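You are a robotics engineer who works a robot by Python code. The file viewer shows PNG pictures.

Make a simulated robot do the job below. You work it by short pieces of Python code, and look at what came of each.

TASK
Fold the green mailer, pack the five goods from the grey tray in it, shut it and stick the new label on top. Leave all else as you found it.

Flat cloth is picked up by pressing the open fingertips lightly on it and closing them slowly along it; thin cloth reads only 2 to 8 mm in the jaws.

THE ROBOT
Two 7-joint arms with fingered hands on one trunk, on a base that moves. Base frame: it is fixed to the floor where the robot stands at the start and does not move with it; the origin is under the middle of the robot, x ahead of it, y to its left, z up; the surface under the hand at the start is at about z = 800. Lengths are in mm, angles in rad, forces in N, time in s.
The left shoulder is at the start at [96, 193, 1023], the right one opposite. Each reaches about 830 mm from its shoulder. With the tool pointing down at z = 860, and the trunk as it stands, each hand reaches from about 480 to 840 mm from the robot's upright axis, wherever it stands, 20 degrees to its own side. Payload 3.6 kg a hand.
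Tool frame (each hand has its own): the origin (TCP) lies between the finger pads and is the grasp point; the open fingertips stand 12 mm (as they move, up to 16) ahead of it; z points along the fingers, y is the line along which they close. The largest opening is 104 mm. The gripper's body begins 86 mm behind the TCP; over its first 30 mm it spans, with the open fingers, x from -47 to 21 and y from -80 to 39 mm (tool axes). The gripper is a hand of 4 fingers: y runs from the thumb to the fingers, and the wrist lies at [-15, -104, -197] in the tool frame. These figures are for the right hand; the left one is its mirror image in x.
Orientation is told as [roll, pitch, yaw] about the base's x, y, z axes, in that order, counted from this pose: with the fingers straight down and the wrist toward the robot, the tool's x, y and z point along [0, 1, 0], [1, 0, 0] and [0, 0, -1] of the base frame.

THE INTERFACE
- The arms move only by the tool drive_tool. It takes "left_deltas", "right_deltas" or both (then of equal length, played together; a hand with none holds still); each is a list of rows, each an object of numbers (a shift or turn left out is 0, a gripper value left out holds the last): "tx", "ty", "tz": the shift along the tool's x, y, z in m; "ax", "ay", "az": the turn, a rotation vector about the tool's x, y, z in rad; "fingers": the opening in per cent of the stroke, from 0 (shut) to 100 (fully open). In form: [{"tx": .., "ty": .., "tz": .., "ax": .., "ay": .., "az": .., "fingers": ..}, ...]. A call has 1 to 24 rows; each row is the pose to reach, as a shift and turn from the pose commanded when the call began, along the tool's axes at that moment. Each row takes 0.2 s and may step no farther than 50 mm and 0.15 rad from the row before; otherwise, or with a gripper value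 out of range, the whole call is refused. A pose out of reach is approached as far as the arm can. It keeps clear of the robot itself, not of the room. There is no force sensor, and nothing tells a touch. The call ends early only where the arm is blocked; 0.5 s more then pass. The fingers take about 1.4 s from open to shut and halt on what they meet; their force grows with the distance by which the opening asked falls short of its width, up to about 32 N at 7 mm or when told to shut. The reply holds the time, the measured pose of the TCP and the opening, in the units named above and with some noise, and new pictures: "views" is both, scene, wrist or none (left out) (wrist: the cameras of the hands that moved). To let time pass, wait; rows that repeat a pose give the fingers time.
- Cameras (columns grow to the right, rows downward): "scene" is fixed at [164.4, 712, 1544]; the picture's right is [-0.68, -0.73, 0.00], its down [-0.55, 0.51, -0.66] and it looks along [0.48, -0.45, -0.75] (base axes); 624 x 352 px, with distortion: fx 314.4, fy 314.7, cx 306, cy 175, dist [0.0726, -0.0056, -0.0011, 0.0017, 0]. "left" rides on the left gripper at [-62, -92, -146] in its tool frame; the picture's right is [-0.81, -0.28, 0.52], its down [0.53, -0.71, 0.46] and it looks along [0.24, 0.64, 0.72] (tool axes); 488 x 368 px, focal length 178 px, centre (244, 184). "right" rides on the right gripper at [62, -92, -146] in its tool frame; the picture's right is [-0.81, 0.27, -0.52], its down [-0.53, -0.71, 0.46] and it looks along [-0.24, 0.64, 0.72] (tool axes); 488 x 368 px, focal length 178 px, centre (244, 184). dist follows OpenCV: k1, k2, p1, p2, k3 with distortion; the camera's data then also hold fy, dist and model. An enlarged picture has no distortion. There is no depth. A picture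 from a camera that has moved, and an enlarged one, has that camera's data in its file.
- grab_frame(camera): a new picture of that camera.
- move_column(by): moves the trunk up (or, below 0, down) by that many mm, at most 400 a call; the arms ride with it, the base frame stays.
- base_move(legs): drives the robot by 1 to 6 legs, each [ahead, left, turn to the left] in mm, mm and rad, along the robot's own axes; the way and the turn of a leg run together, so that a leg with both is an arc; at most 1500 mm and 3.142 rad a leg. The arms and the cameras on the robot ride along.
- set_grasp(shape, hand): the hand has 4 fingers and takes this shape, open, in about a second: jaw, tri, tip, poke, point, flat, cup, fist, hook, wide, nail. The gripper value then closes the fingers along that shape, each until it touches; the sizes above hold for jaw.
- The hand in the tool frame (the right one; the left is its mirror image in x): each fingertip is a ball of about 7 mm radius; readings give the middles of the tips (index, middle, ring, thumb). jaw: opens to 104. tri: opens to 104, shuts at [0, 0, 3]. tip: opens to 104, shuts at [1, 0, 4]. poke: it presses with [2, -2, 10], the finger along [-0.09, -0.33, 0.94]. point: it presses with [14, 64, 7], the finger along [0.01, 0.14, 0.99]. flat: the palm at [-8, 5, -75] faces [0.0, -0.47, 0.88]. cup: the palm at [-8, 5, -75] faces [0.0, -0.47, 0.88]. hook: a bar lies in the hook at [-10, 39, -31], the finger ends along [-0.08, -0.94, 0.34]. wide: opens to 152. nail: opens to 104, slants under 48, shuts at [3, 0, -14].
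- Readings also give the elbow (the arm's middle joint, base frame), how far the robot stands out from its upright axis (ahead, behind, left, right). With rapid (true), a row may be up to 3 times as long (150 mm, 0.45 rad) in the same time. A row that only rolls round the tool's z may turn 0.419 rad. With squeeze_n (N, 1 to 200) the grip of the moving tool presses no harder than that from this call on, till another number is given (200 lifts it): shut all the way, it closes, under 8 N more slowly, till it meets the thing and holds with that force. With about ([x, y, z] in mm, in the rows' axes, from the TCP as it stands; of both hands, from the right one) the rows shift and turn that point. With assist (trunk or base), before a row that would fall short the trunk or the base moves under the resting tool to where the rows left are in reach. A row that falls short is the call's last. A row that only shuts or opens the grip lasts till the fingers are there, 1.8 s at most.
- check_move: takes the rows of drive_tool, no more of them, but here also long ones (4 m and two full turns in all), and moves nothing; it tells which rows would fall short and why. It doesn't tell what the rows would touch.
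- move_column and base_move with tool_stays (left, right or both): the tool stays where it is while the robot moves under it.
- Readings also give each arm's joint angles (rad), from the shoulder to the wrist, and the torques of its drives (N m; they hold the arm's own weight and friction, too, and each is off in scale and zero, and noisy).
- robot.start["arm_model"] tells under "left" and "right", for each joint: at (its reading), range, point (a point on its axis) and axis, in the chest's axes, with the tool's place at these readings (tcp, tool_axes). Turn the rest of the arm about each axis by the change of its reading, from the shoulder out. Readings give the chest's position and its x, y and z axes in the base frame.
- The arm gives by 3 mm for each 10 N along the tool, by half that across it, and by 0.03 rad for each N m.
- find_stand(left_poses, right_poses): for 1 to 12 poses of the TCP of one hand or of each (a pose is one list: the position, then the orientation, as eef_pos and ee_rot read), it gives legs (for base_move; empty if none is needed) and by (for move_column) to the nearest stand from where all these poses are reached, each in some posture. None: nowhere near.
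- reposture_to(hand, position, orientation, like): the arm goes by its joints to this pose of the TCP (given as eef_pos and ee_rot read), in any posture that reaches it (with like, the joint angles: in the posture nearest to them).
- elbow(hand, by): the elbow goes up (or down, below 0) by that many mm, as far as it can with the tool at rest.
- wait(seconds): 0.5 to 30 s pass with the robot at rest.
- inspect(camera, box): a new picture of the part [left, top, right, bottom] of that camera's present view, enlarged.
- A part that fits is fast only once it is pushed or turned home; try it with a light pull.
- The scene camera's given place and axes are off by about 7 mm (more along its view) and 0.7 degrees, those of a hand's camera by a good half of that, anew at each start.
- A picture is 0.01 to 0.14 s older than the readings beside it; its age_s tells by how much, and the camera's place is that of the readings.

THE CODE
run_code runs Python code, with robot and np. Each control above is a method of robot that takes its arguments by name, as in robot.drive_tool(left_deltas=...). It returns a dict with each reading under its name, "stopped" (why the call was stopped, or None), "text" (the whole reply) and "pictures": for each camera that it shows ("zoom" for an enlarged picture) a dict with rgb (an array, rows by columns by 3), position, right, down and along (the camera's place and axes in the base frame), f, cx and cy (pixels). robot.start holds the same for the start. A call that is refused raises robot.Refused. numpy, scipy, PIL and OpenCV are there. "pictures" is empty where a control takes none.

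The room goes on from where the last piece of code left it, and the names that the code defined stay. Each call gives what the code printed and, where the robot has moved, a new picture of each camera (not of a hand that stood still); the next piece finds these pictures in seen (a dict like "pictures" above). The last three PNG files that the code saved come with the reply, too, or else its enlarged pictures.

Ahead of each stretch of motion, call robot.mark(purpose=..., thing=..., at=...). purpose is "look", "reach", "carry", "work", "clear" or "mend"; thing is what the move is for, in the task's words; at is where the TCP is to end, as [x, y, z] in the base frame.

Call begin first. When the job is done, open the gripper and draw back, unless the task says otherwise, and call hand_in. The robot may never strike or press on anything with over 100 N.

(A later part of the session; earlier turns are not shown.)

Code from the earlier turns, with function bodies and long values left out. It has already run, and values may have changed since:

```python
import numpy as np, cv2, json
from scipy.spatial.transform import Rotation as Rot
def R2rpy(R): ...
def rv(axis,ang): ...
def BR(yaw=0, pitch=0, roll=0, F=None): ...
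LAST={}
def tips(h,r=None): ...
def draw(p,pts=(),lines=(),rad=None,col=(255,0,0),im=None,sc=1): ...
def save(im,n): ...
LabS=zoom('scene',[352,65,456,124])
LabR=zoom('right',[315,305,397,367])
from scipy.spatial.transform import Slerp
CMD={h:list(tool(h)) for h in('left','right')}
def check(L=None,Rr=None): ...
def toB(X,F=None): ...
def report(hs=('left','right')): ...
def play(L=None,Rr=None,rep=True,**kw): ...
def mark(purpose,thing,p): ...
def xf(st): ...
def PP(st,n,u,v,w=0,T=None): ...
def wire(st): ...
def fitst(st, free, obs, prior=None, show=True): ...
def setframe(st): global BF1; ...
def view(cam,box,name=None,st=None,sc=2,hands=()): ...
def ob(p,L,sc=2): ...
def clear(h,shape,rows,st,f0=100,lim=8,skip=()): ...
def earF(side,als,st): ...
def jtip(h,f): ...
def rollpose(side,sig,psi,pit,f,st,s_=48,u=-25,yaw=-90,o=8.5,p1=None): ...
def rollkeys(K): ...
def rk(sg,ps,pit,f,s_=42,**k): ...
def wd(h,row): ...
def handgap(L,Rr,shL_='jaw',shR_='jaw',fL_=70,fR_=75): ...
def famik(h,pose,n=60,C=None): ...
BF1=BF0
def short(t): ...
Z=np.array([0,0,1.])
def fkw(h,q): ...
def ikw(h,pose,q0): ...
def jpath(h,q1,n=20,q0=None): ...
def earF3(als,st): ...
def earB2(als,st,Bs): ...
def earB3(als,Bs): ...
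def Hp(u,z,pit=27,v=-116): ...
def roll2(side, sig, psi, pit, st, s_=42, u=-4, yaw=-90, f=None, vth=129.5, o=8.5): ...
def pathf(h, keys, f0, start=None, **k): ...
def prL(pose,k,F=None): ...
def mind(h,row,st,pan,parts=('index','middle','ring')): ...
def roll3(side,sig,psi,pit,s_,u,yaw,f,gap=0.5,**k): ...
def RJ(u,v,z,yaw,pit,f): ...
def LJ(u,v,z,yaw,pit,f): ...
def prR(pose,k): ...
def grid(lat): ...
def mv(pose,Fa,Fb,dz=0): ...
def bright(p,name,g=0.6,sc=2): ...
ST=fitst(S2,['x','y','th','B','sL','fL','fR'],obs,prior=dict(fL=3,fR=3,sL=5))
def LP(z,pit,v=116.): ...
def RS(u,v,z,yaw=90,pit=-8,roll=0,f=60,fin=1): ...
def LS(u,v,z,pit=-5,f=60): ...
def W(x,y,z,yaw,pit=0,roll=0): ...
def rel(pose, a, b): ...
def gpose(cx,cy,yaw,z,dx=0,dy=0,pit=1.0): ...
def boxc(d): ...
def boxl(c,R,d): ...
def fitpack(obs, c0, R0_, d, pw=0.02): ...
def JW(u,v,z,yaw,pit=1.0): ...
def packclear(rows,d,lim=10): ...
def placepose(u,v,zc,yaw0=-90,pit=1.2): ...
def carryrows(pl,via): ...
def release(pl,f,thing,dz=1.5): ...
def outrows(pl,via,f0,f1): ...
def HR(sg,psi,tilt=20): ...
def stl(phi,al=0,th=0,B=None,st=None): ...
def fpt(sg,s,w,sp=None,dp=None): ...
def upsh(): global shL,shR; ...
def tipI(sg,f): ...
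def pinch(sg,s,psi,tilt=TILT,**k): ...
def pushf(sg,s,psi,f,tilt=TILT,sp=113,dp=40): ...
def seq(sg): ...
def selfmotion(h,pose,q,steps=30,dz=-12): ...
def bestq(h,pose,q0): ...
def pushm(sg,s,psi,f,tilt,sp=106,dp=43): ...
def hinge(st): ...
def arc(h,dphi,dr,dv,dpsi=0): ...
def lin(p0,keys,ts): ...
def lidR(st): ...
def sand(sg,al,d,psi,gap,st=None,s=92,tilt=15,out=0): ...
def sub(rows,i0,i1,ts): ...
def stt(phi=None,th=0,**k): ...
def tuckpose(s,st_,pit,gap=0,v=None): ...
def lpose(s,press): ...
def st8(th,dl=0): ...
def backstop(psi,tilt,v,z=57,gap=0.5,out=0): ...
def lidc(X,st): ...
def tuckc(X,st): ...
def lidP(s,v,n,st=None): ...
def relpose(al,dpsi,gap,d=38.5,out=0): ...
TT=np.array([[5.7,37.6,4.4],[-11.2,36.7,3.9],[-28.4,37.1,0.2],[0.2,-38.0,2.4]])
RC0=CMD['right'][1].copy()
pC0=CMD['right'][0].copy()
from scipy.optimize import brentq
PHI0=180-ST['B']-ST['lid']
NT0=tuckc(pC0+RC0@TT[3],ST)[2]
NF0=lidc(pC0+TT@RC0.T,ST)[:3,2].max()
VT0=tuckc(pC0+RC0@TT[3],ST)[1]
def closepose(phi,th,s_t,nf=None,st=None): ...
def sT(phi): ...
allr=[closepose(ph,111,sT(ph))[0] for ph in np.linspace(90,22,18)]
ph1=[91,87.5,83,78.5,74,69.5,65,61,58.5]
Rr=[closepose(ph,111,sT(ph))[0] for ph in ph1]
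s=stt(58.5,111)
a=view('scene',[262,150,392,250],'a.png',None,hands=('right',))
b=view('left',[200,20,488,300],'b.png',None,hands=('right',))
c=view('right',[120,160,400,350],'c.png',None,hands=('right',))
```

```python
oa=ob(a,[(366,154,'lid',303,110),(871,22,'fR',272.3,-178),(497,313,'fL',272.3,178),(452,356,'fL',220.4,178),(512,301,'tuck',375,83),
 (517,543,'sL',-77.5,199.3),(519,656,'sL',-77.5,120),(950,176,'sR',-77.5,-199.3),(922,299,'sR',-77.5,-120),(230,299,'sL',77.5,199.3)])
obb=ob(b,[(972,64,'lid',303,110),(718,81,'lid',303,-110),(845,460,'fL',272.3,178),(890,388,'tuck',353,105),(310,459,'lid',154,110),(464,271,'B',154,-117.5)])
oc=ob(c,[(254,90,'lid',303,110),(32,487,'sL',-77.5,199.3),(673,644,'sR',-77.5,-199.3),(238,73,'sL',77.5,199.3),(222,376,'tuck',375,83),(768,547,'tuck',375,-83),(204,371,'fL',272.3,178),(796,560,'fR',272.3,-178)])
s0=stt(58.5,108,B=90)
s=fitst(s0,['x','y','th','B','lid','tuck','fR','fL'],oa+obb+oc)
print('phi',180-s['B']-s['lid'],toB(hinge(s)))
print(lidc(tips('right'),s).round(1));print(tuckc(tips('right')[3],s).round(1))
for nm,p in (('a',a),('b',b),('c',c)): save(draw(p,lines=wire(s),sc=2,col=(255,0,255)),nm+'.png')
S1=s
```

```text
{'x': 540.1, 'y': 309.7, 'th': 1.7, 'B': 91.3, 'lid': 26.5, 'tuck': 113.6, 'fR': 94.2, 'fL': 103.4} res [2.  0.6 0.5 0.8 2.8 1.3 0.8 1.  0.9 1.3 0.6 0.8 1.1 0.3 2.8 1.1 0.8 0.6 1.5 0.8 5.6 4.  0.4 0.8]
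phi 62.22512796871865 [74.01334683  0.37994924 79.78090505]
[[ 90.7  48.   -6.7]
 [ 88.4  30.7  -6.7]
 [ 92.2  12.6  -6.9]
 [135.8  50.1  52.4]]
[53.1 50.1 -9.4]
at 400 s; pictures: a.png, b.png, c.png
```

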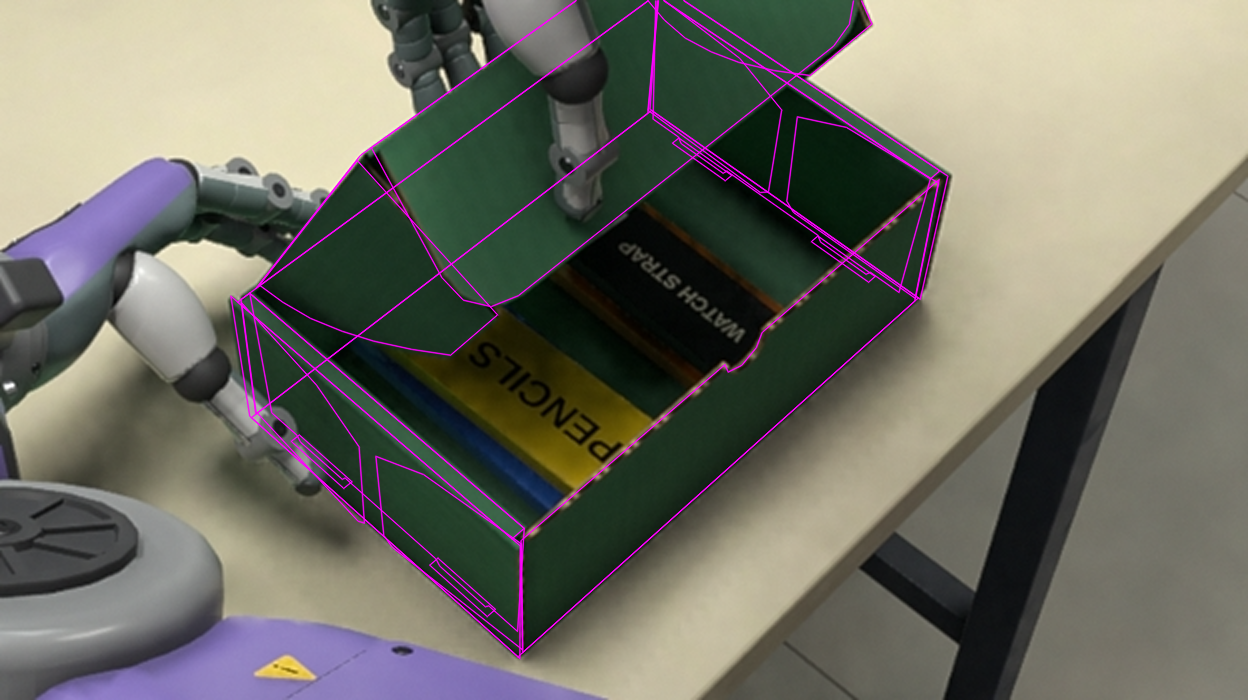

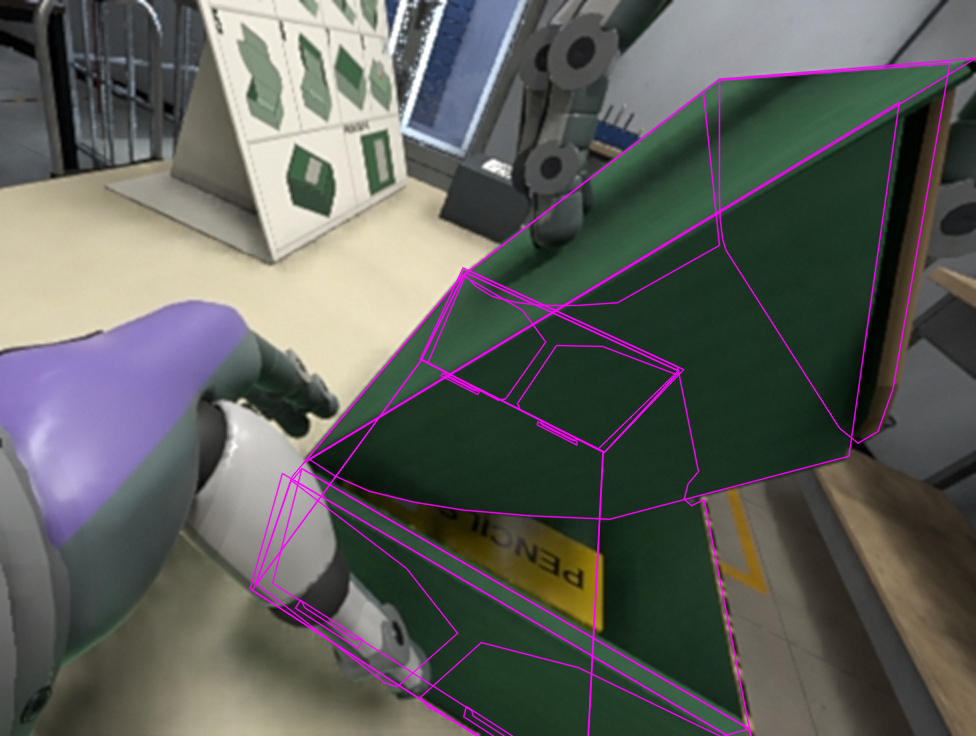

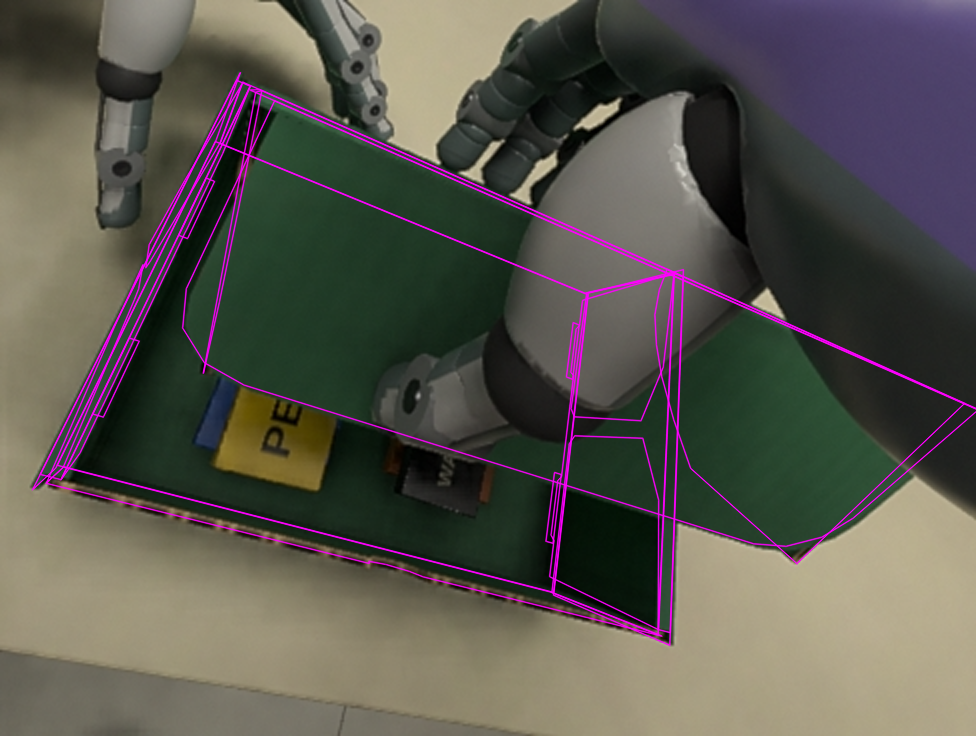

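```python
ST.update(S1);setframe(ST)
def rebase():
    global TT,RC0,pC0,PHI0,NT0,NF0,VT0,ST0_
    TT=np.array(LAST['right_fingertips'],float);RC0=CMD['right'][1].copy();pC0=CMD['right'][0].copy()
    PHI0=180-ST['B']-ST['lid'];c=tuckc(pC0+RC0@TT[3],ST);ST0_,VT0,NT0=c;NF0=lidc(pC0+TT@RC0.T,ST)[:3,2].max();print(PHI0,c,NF0)
rebase()
ph2=[60.5,57,52.5,48,43.5,39,35.5,33.5]
sT=lambda ph:np.interp(ph,[22,PHI0],[43,ST0_]);tH=lambda ph:np.interp(ph,[34,PHI0],[112,113.6])
Rr=[]
for ph in ph2:
    q,s,d=closepose(ph,tH(ph),sT(ph));Rr.append(q);X=q[0]+TT@q[1].T
    print(ph,round(d,1),toB(q[0]).round(),lidc(X,s).round(1)[[1,3]].tolist(),toB(X[3]).round(1),'tip',toB(PP(s,'tuck',375,0)).round(1))
pl,RL=CMD['left']
L=[(pl-BF1[1]*d,RL,None) for d in (1.5,3,4)]
print(clear('left','jaw',L[-1:],ST,f0=100))
mark('work','lid of the mailer',Rr[-1][0])
r=play(L,Rr)
s=stt(33.5,112)
a=view('scene',[262,150,392,250],'a.png',s,hands=('right',))
b=view('left',[230,100,488,330],'b.png',s,hands=('right',))
c=view('right',[120,160,400,350],'c.png',s,hands=('right',))
```

```text
62.22512796871865 [54.05679315 50.14803461 -7.48919721] -6.45511865540096
60.5 -1.2 [  4.  45. 168.] [[86.2, 30.3, -6.5], [134.0, 50.1, 52.1]] [-36.6  50.1 170.7] tip [-42.    0.  151.1]
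57 -3.8 [ -1.  45. 164.] [[85.7, 30.3, -6.5], [134.6, 50.1, 51.3]] [-41.5  50.1 164.7] tip [-46.3  -0.  144. ]
52.5 -7.0 [ -7.  45. 158.] [[85.2, 30.3, -6.5], [135.3, 50.1, 50.2]] [-47.4  50.1 156.5] tip [-51.3  -0.  134.5]
48 -10.3 [-12.  45. 152.] [[84.7, 30.3, -6.5], [136.0, 50.1, 49.1]] [-52.7  50.1 148. ] tip [-55.5  -0.  124.5]
43.5 -13.6 [-17.  45. 145.] [[84.2, 30.3, -6.5], [136.7, 50.1, 48.0]] [-57.4  50.1 139. ] tip [-58.9  -0.  114.3]
39 -16.9 [-22.  45. 138.] [[83.8, 30.3, -6.5], [137.4, 50.1, 47.0]] [-61.5  50.1 129.7] tip [-61.5   0.  103.8]
35.5 -19.5 [-25.  45. 133.] [[83.5, 30.3, -6.5], [137.9, 50.1, 46.1]] [-64.2  50.1 122.3] tip [-62.9  -0.   95.5]
33.5 -21.0 [-26.  45. 129.] [[83.3, 30.3, -6.5], [138.2, 50.1, 45.6]] [-65.6  50.1 118. ] tip [-63.5   0.   90.7]
index-B:1.5@0 thumb-eBL:6@0
left tcpB [50.4 97.5 53.2] err [ 0.3  0.1 -0.2] [-0.     0.002  0.001] gap 96.1 tips [[-6.1, 58.1, 3.1], [11.8, 58.9, 4.0], [28.3, 58.6, 0.1], [-0.3, -60.3, 0.4]]
   tipsB [[86.1, 51.2, 55.6], [94.8, 58.5, 41.7], [104.6, 68.4, 32.0], [8.1, 140.5, 53.2]]
   q [1.855, 0.51, -2.15, 0.913, -0.009, 0.984, 2.246] tau [17.59, -0.08, 4.94, -2.68, 0.73, 0.43, -0.13] elbowB [-143.  345.  330.]
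right tcpB [-29.6  43.3 131.5] err [-3.1 -2.1  2.2] [-0.002 -0.006  0.007] gap 60.4 tips [[6.5, 33.3, 4.1], [-11.3, 37.1, 4.2], [-27.7, 34.4, -0.1], [-0.4, -41.0, 2.5]]
   tipsB [[4.2, 46.3, 135.6], [6.3, 28.2, 134.5], [1.2, 12.0, 136.2], [-68.7, 47.8, 119.9]]
   q [1.747, 0.389, -1.653, 2.159, 0.391, -1.703, 1.838] tau [16.68, 0.95, 7.11, 0.56, -0.21, 0.21, 0.08] elbowB [-153. -265.  310.]
t 402.1 chest [90.5, 326.0, 1203.0]
at 404 s; pictures: scene, right, left, a.png, b.png, c.png
```

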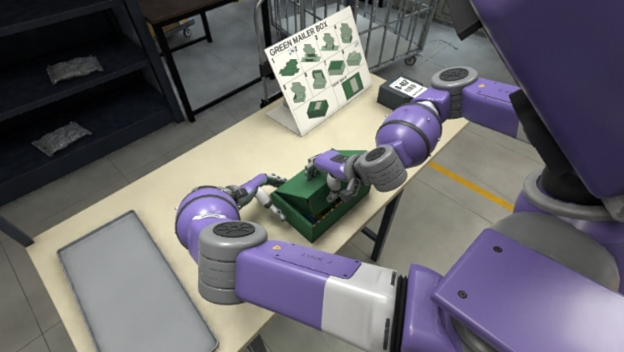

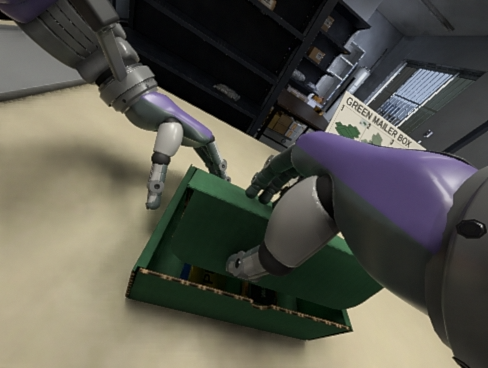

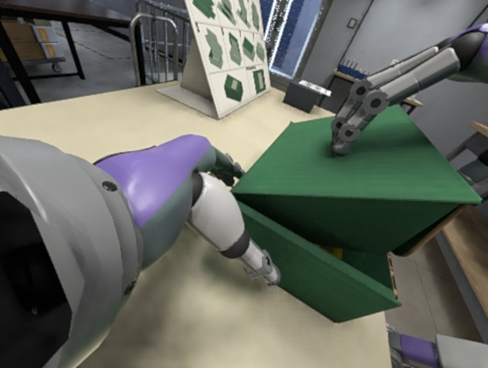

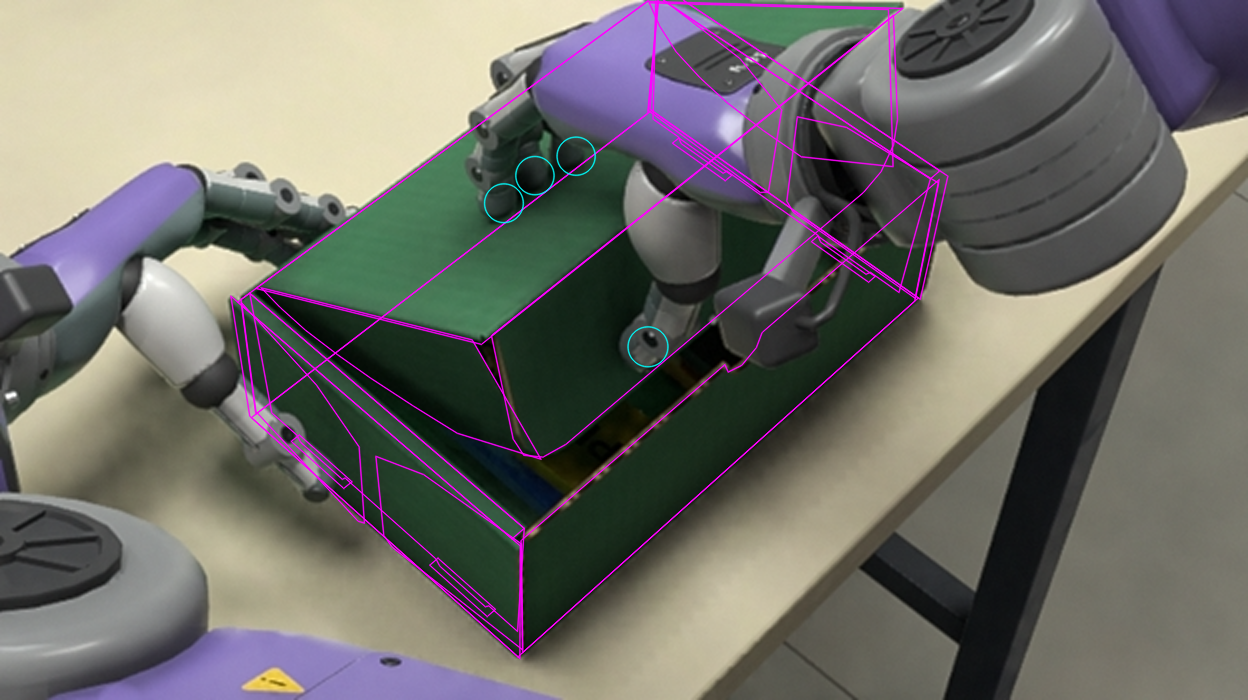

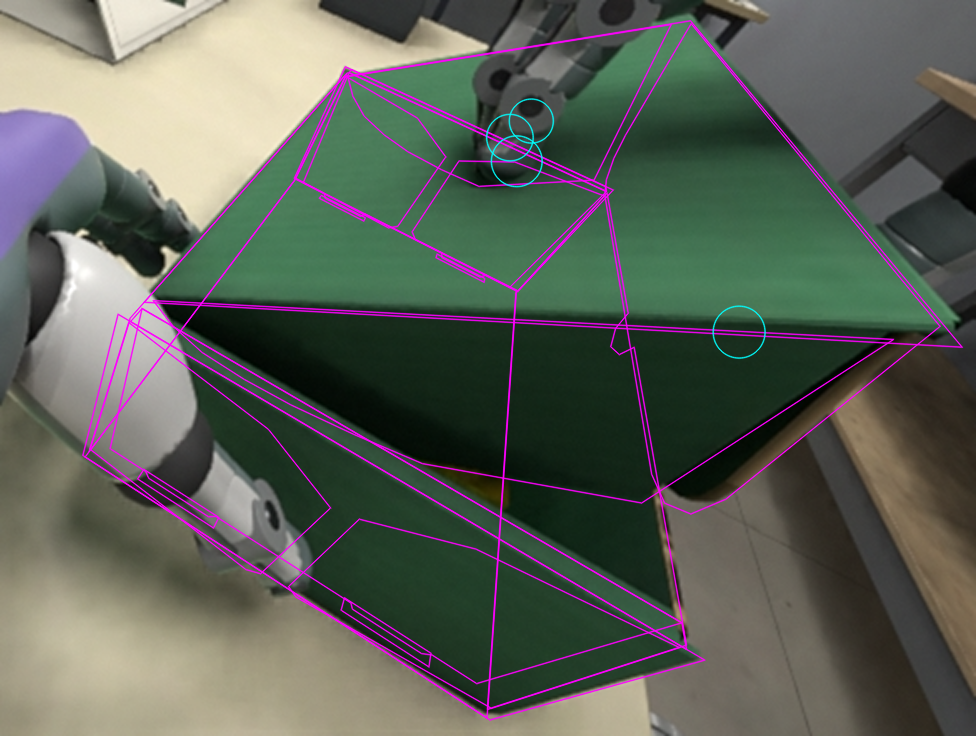

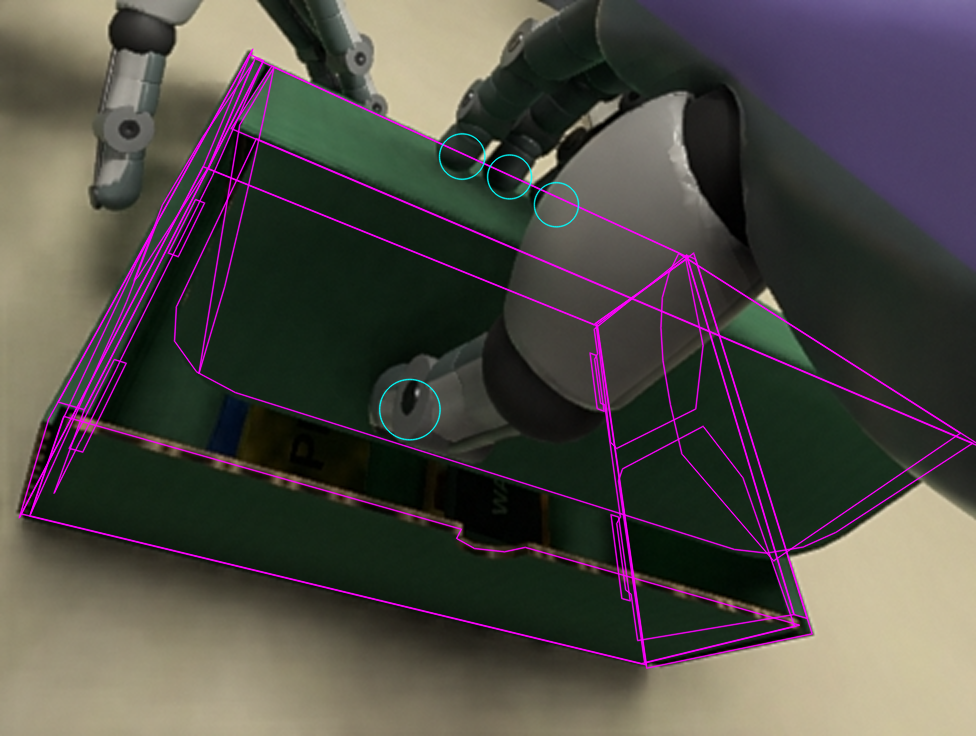

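```python
Rr=[]
for ph in [32,29,25.5,22.5,20.5]:
    q,s,d=closepose(ph,112,sT(ph));Rr.append(q);X=q[0]+TT@q[1].T
    print(ph,round(d,1),toB(q[0]).round(),lidc(X,s).round(1)[[1,3]].tolist(),toB(X[3]).round(1),'tip',toB(PP(s,'tuck',375,0)).round(1),clear('right','jaw',[q],s,f0=58))
r=play(None,Rr)
s=stt(21.5,112)
a=view('scene',[262,150,392,250],'a.png',s,hands=('right',))
b=view('left',[230,100,488,330],'b.png',s,hands=('right',))
c=view('right',[120,160,400,350],'c.png',None,hands=('right',))
```

```text
32 -22.1 [-28.  45. 127.] [[83.1, 30.3, -6.5], [138.3, 50.1, 45.2]] [-66.5  50.1 114.7] tip [-63.7   0.   87.1] index-lid:1.1@0 middle-lid:-1.3@0 ring-lid:-1.4@0 thumb-tuck:-5.6@0
29 -24.3 [-30.  45. 122.] [[82.7, 30.3, -6.5], [138.6, 50.1, 44.5]] [-68.   50.1 108.1] tip [-63.9   0.   79.8] index-lid:1.1@0 middle-lid:-1.3@0 ring-lid:-1.3@0 thumb-tuck:-5.6@0
25.5 -26.9 [-32.  45. 116.] [[82.3, 30.3, -6.5], [139.0, 50.1, 43.6]] [-69.4  50.1 100.3] tip [-63.7  -0.   71.3] index-lid:1.1@0 middle-lid:-1.3@0 ring-lid:-1.3@0 thumb-tuck:-5.6@0
22.5 -29.1 [-33.  45. 110.] [[81.9, 30.3, -6.5], [139.3, 50.1, 42.8]] [-70.3  50.1  93.5] tip [-63.    0.   64.1] index-lid:1.1@0 middle-lid:-1.3@0 ring-lid:-1.2@0 thumb-tuck:-5.6@0
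20.5 -31.0 [-34.  45. 107.] [[81.8, 30.3, -6.5], [139.3, 50.1, 42.7]] [-70.7  50.1  88.6] tip [-62.4  -0.   59.3] index-lid:1.1@0 middle-lid:-1.3@0 ring-lid:-1.2@0 thumb-F:4.6@0 thumb-tuck:-5.6@0
right tcpB [-37.   44.  107.2] err [-2.9 -1.4  0.6] [ 0.002 -0.001  0.006] gap 60.4 tips [[6.0, 32.6, 4.3], [-11.2, 37.7, 4.0], [-28.2, 34.9, 0.4], [0.3, -41.0, 2.8]]
   tipsB [[-4.9, 46.5, 116.5], [-1.6, 28.9, 116.5], [-6.9, 12.1, 116.6], [-73.4, 49.4, 89.0]]
   q [1.677, 0.37, -1.796, 2.185, 0.091, -1.758, 1.934] tau [15.98, -0.31, 7.34, 0.76, -0.32, 0.28, 0.09] elbowB [-158. -258.  282.]
t 407.2 chest [90.5, 325.9, 1203.0]
at 409 s; pictures: scene, right, a.png, b.png, c.png
```

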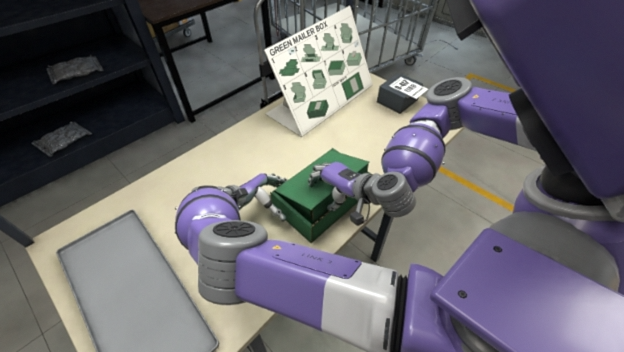

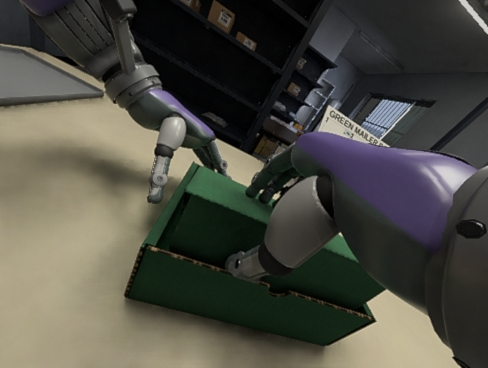

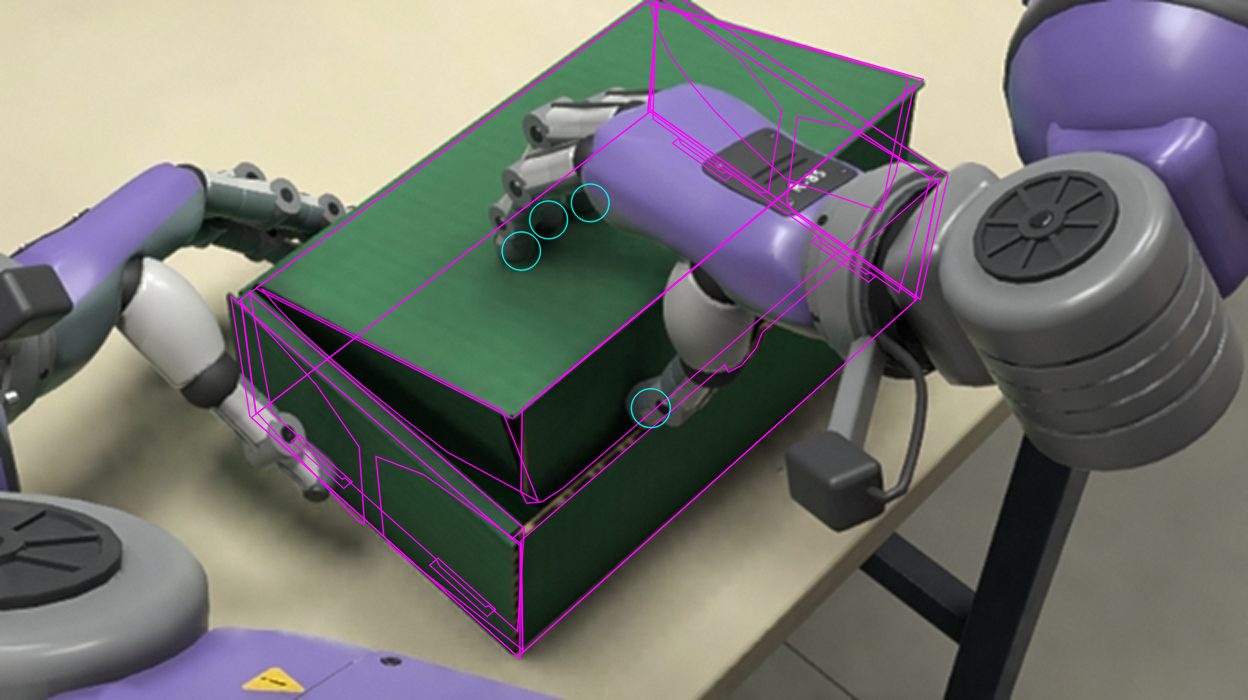

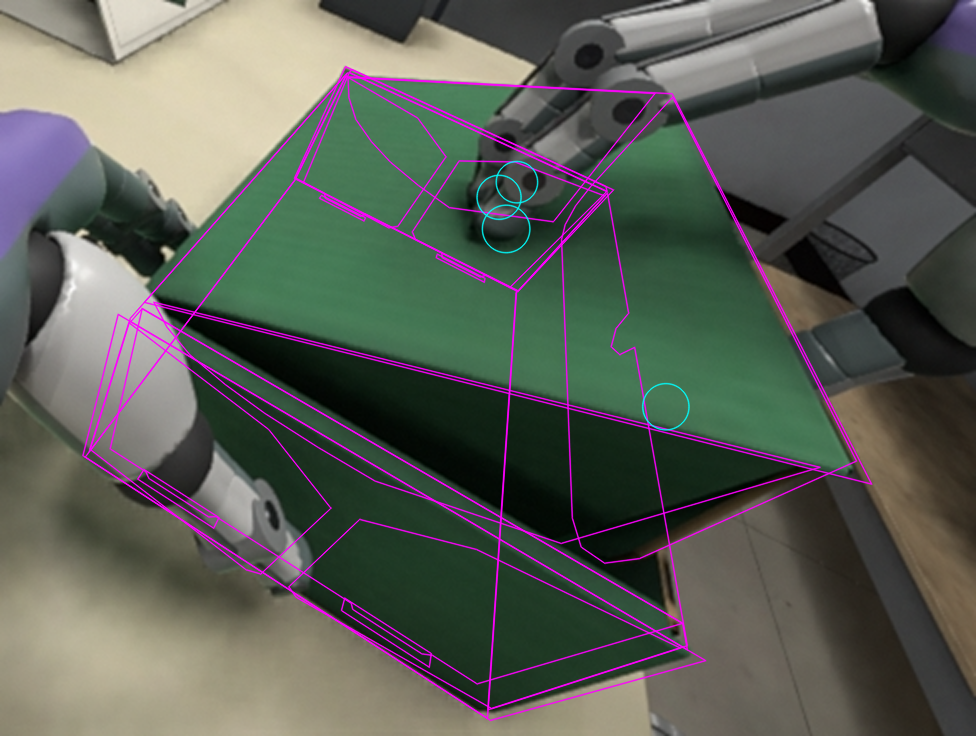

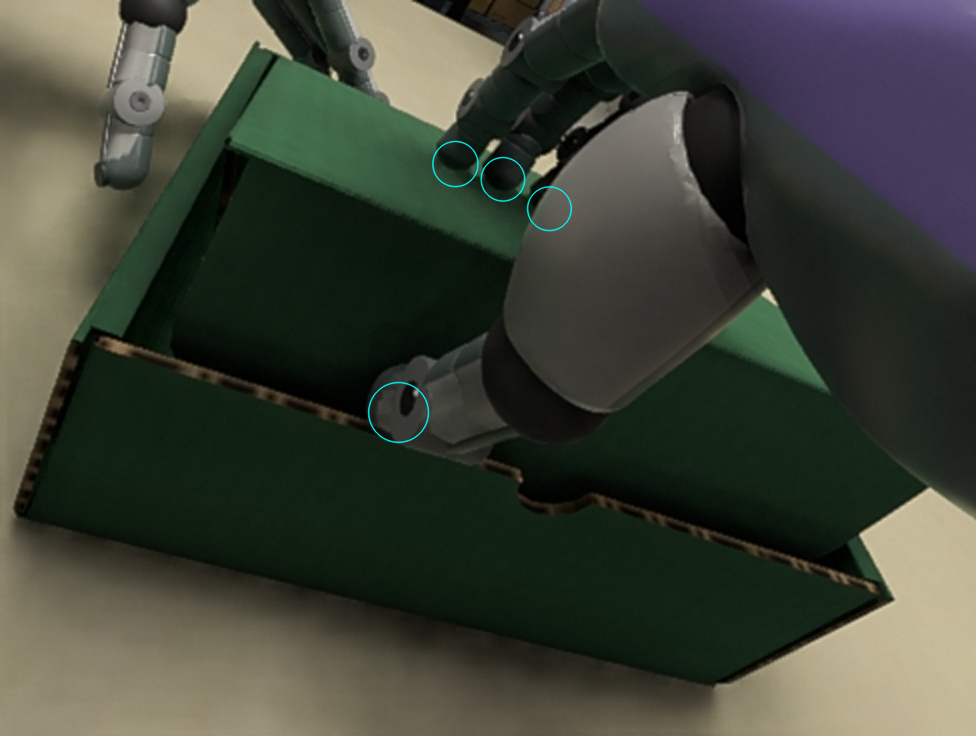

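```python
TT=np.array(LAST['right_fingertips'],float);RA=CMD['right'][1].copy();pA=CMD['right'][0].copy()
s=stt(20.5,112);M0=lidc(pA+RA@TT[1],s);print(M0,np.degrees(R2rpy(RA)))
RE=BR(-7,-9,0);sl=Slerp([0,1],Rot.from_matrix([RA,RE]))
Rr=[];SS=[]
for ph,k,sf,th in [(19.7,.13,82.5,110),(18,.30,83.5,104),(15,.48,85,100),(11.5,.64,86.5,98),(8,.78,88,96),(4.8,.89,89,94),(2,.96,90,92),(-0.2,1,90,90),(-1.5,1,90,90)]:
    s=stt(ph,th);R=sl(k).as_matrix();X=PP(s,'lid',154+sf,M0[1],-6.5);p=X-R@TT[1]
    n=lidc(p+TT@R.T,s)[:2,2].max();p=p-xf(s)['lid'][0][:,2]*(n+6.5)
    Rr.append((p,R,None));SS.append(s);Y=p+TT@R.T
    print(ph,toB(p).round(),wd('right',Rr[-1]),lidc(Y,s).round(1).tolist(),toB(Y[3]).round(1),'\n    ',clear('right','jaw',[Rr[-1]],s,f0=60))
print(check(None,Rr))
```

```text
[81.59473834 30.02715801 -8.05726339] [  7.76832558 -22.42413834  -5.8486555 ]
19.7 [-36.  45. 108.] 332 [[85.5, 47.7, -6.5], [82.5, 30.0, -7.6], [87.7, 13.3, -6.4], [144.1, 50.7, 38.3]] [-73.8  50.7  92.3] 
     index-lid:1.2@0 middle-lid:-1.1@0 ring-lid:-0.6@0 thumb-F:5.4@0 thumb-tuck:-3.1@0
18 [-39.  45. 109.] 336 [[86.5, 47.7, -6.5], [83.5, 30.0, -7.4], [88.9, 13.3, -7.0], [150.3, 50.6, 30.6]] [-77.6  50.6  97.1] 
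     index-lid:0.7@0 middle-lid:-1.3@0 ring-lid:-0.3@0 thumb-lid:6.4@0 thumb-tuck:-2.9@0
15 [-42.  45. 109.] 344 [[88.1, 47.7, -6.5], [85.0, 30.0, -7.1], [90.4, 13.3, -7.8], [156.7, 50.5, 20.5]] [-81.9  50.5 100.5] 
     index-lid:-0@0 middle-lid:-1.6@0 ring-lid:0@0 thumb-lid:4.8@0 thumb-tuck:-0.5@0
11.5 [-45.  45. 107.] 353 [[89.6, 47.7, -6.5], [86.5, 30.0, -6.8], [91.8, 13.3, -8.4], [161.5, 50.6, 9.9]] [-85.5  50.6 102.3] 
     index-lid:-0.8@0 middle-lid:-2@0 ring-lid:0.3@0 thumb-lid:3.9@0 thumb-tuck:2.1@0
8 [-47.  45. 104.] 363 [[91.1, 47.7, -6.5], [88.0, 30.0, -6.5], [93.1, 13.4, -9.1], [164.6, 50.7, -0.2]] [-88.2  50.7 102.9] 
     index-lid:-1.5@0 middle-lid:-2.3@0 ring-lid:0.4@0 thumb-lid:4.4@0 thumb-tuck:3.9@0
4.8 [-49.  46. 101.] 372 [[92.0, 47.7, -6.7], [89.0, 30.0, -6.5], [93.8, 13.4, -9.7], [165.8, 50.8, -9.1]] [-89.6  50.8 102.7] 
     index-lid:-2@0 middle-lid:-2.4@0 ring-lid:0.7@0 thumb-lid:7.7@0 thumb-tuck:7.9@0
2 [-50.  46.  99.] 378 [[93.0, 47.7, -6.9], [90.0, 30.0, -6.5], [94.5, 13.4, -10.2], [166.2, 50.8, -15.7]] [-90.8  50.8 101.3] 
     index-lid:-2.3@0 middle-lid:-2.5@0 ring-lid:0.9@0
-0.2 [-50.  46.  96.] 382 [[92.9, 47.7, -7.0], [90.0, 30.0, -6.5], [94.2, 13.4, -10.5], [165.5, 50.9, -20.3]] [-90.8  50.9  99.5] 
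     index-lid:-2.5@0 middle-lid:-2.5@0 ring-lid:1@0
-1.5 [-50.  46.  94.] 383 [[92.9, 47.7, -7.1], [90.0, 30.0, -6.5], [94.2, 13.4, -10.6], [165.2, 50.9, -22.0]] [-90.9  50.9  97.4] 
     index-lid:-2.6@0 middle-lid:-2.5@0 ring-lid:1@0
every row is in reach
at 411 s; pictures: scene
```

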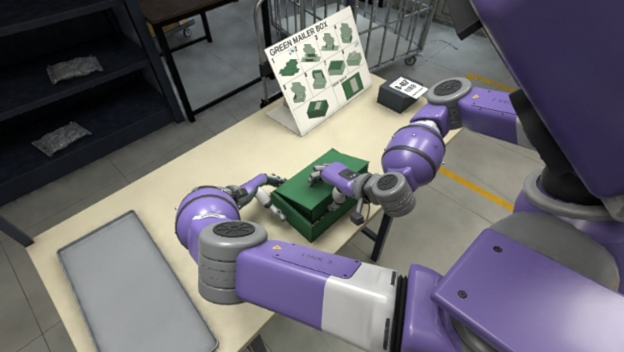

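```python
mark('work','lid of the mailer',Rr[-1][0])
r=play(None,Rr)
report(['left'])
s=stt(0,90)
a=view('scene',[262,150,392,250],'a.png',None,hands=('right',))
b=view('left',[230,100,488,330],'b.png',None,hands=('right',))
c=view('right',[120,160,400,350],'c.png',None,hands=('right',))
```

```text
right tcpB [-52.   46.3  96.6] err [-1.7  0.6  2.8] [-0.001 -0.006  0.003] gap 58.7 tips [[5.9, 36.9, 4.1], [-10.7, 36.0, 3.8], [-28.9, 37.8, 0.3], [0.0, -38.2, 2.5]]
   tipsB [[-15.7, 47.9, 87.0], [-18.5, 31.5, 87.4], [-18.4, 13.2, 90.6], [-89.9, 50.8, 99.9]]
   q [1.717, 0.344, -1.541, 1.969, 0.784, -1.67, 1.669] tau [15.86, 0.38, 7.04, 1.01, 0.28, 0.32, -0.15] elbowB [-147. -250.  303.]
t 413.6 chest [90.9, 325.9, 1202.4]
left tcpB [50.5 97.4 53. ] err [ 0.4 -0.  -0.4] [-0.001  0.002  0.001] gap 96.1 tips [[-6.1, 58.1, 3.1], [11.8, 58.9, 4.0], [28.3, 58.6, 0.1], [-0.3, -60.3, 0.4]]
   tipsB [[86.2, 51.1, 55.4], [94.9, 58.4, 41.5], [104.7, 68.3, 31.8], [8.2, 140.4, 53.0]]
   q [1.857, 0.511, -2.15, 0.916, -0.009, 0.983, 2.248] tau [17.43, -0.95, 4.74, -3.29, 0.72, 0.4, -0.07] elbowB [-142.  342.  330.]
t 413.6 chest [90.9, 325.9, 1202.4]
at 415 s; pictures: scene, right, a.png, b.png, c.png
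```

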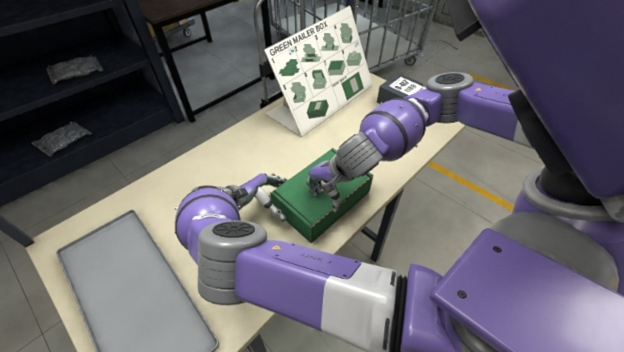

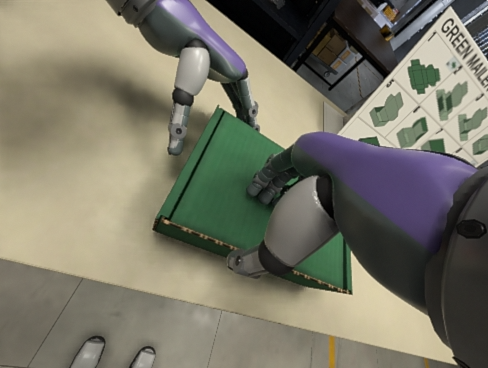

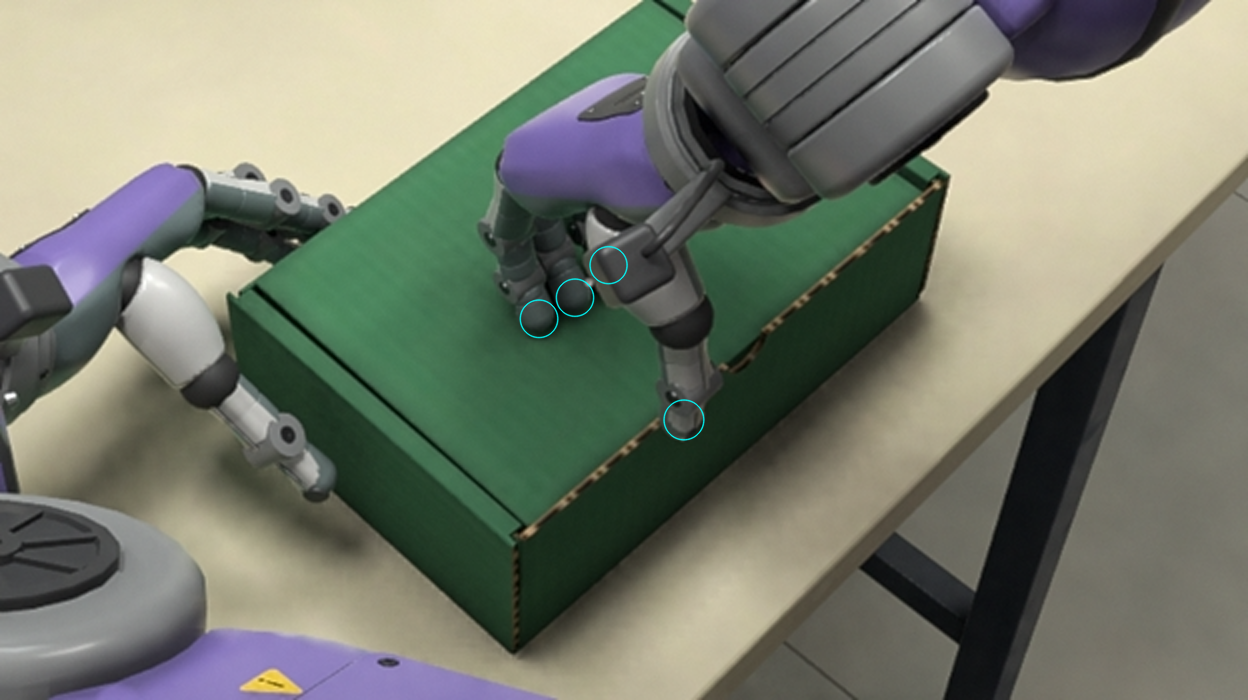

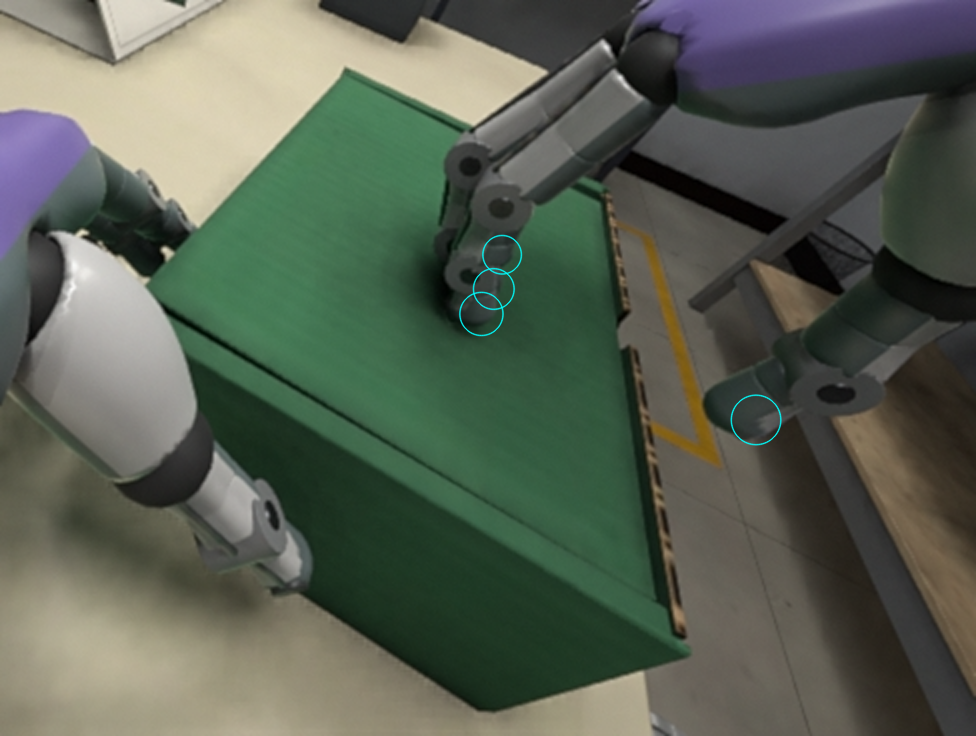

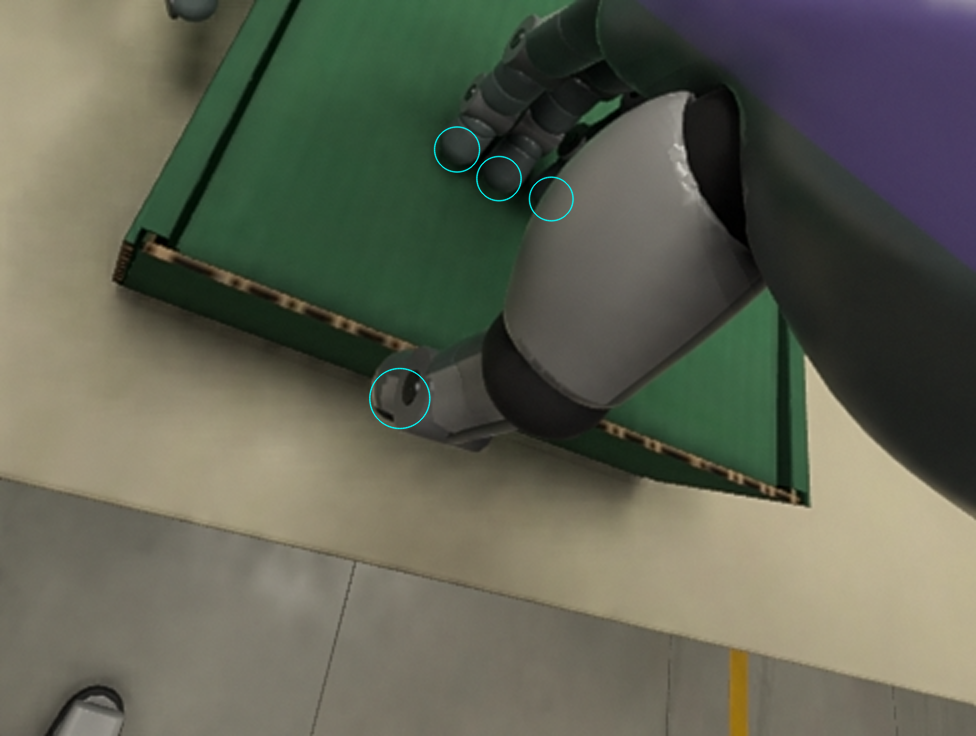

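```python
p,R=CMD['right']
Rr=[(p+Z*d,R,None) for d in (3,8,15,21)]
mark('clear','lid of the mailer',Rr[-1][0])
r=play(None,Rr)
a=view('scene',[262,150,392,250],'a.png',None,hands=())
b=view('left',[230,100,488,330],'b.png',None,hands=())
c=view('scene',[365,60,445,125],'c.png',None,hands=())
```

```text
right tcpB [-52.3  44.2 112.3] err [-1.9 -1.5 -2.5] [-0.001  0.008  0.005] gap 59.5 tips [[5.9, 36.9, 4.1], [-11.7, 37.2, 3.8], [-28.9, 37.8, 0.3], [0.0, -38.2, 2.5]]
   tipsB [[-16.1, 45.8, 102.2], [-17.8, 28.3, 102.5], [-18.7, 11.1, 105.9], [-90.1, 48.7, 116.1]]
   q [1.742, 0.342, -1.504, 1.979, 0.833, -1.703, 1.655] tau [21.31, 0.05, 10.08, 1.02, -0.44, 0.19, -0.07] elbowB [-146. -251.  313.]
t 416.8 chest [91.2, 326.0, 1202.4]
at 419 s; pictures: scene, right, a.png, b.png, c.png
```

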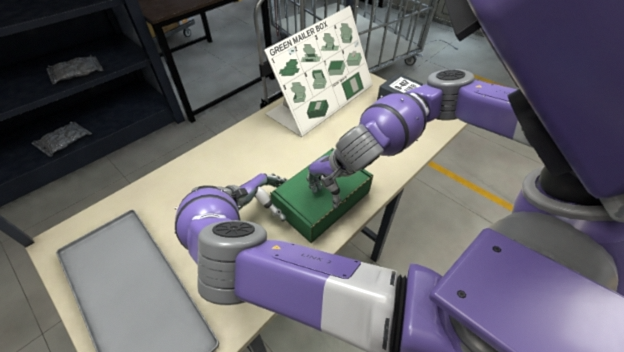

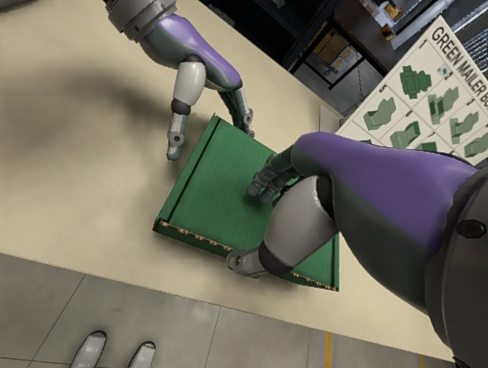

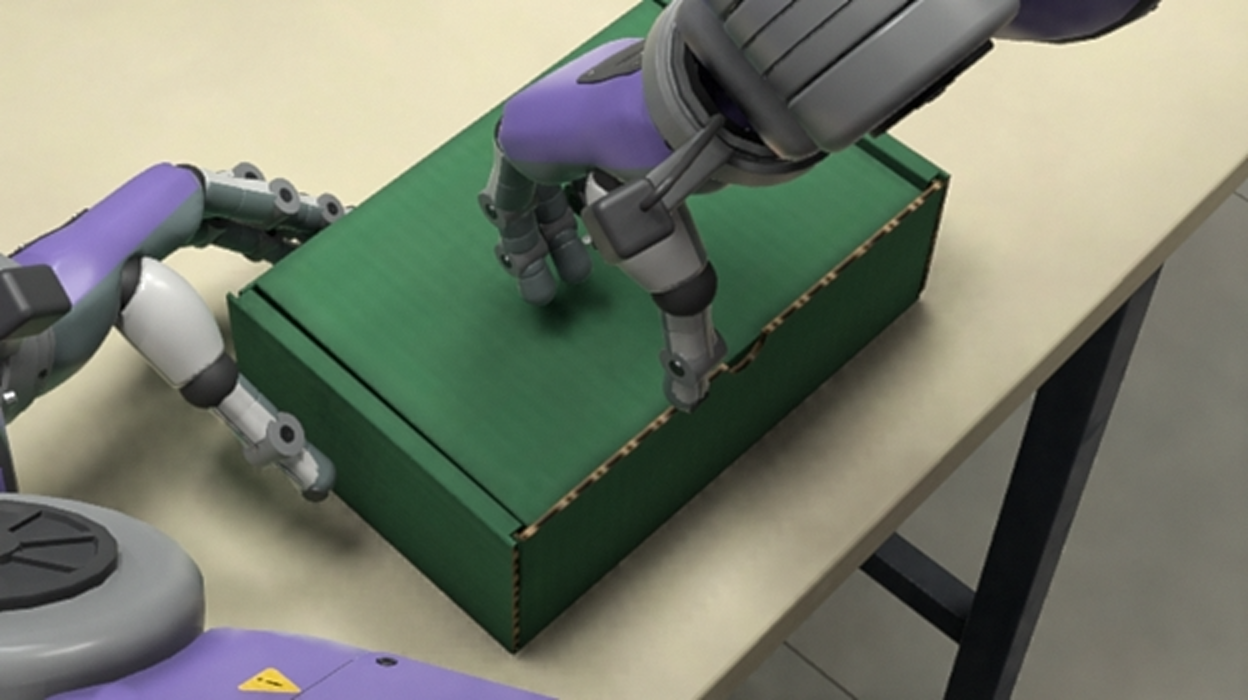

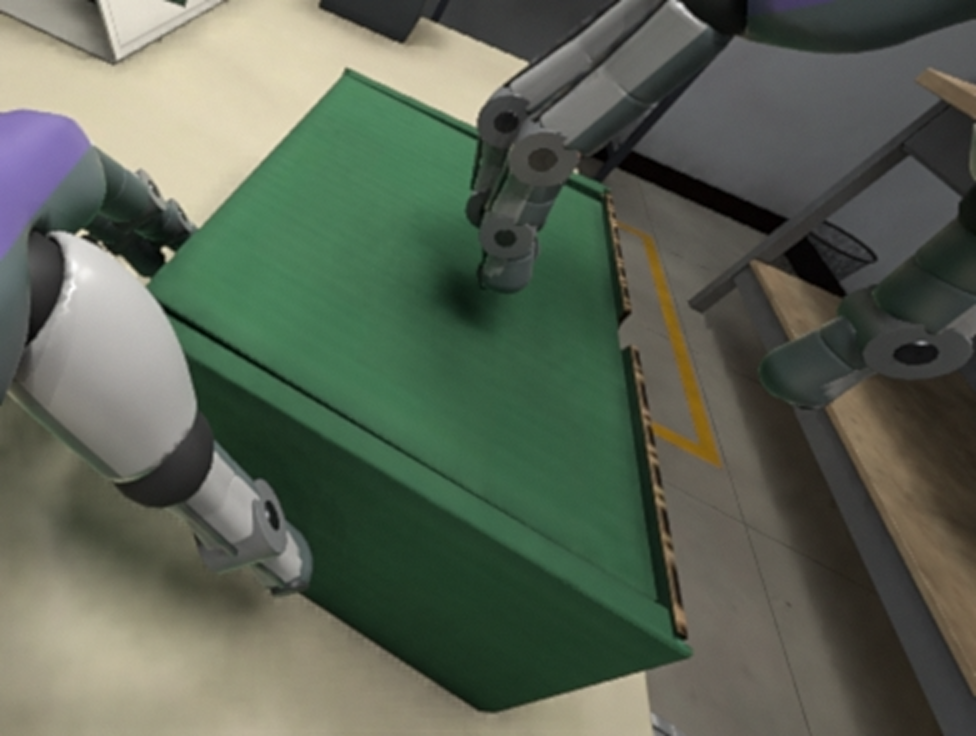

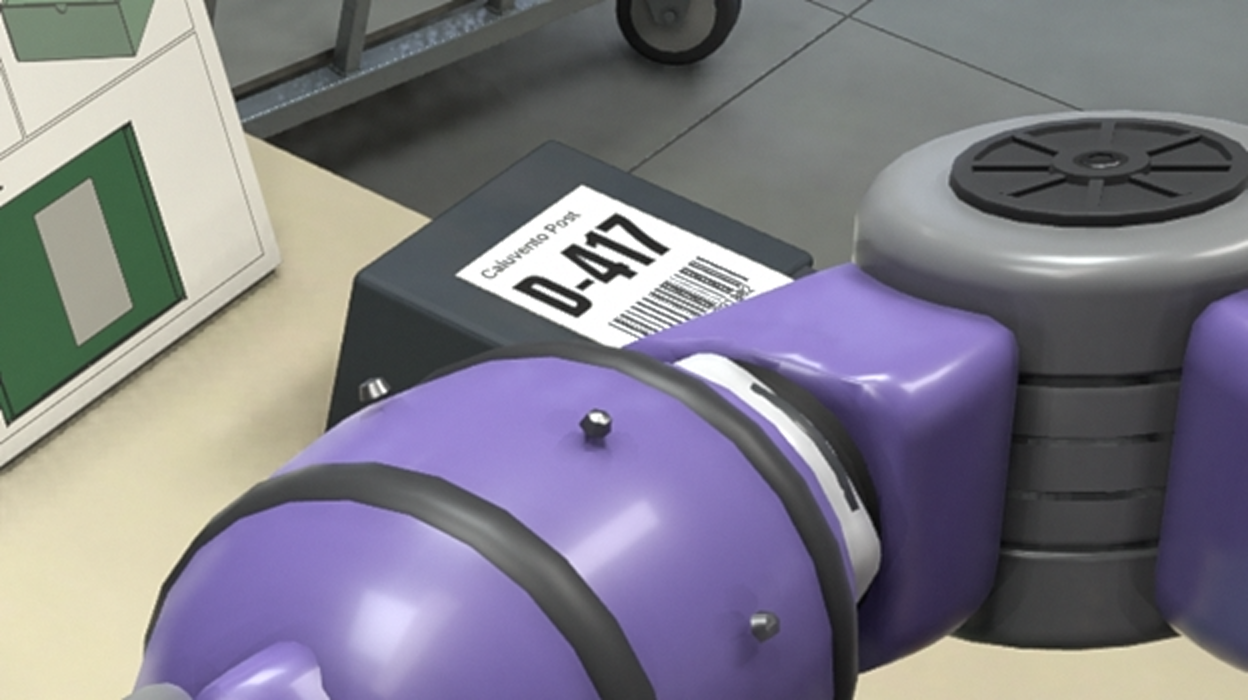

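```python
print(type(LabS),type(LabR))
for nm,p in (('a',LabS),('b',LabR)):
    print(p['rgb'].shape,p['position'],p['f']);save(draw(p,sc=2),nm+'.png')
Lc=view('left',[272,70,342,123],'c.png',None)
print(Lc['position'])
```

```text
<class 'dict'> <class 'dict'>
(350, 624, 3) [ 164.4  712.  1544. ] 1873.9
(368, 488, 3) [ 439.3  420.5 1319.6] 1057.2
[572.60943431 525.35219656 997.65357834]
at 421 s; pictures: a.png, b.png, c.png
```

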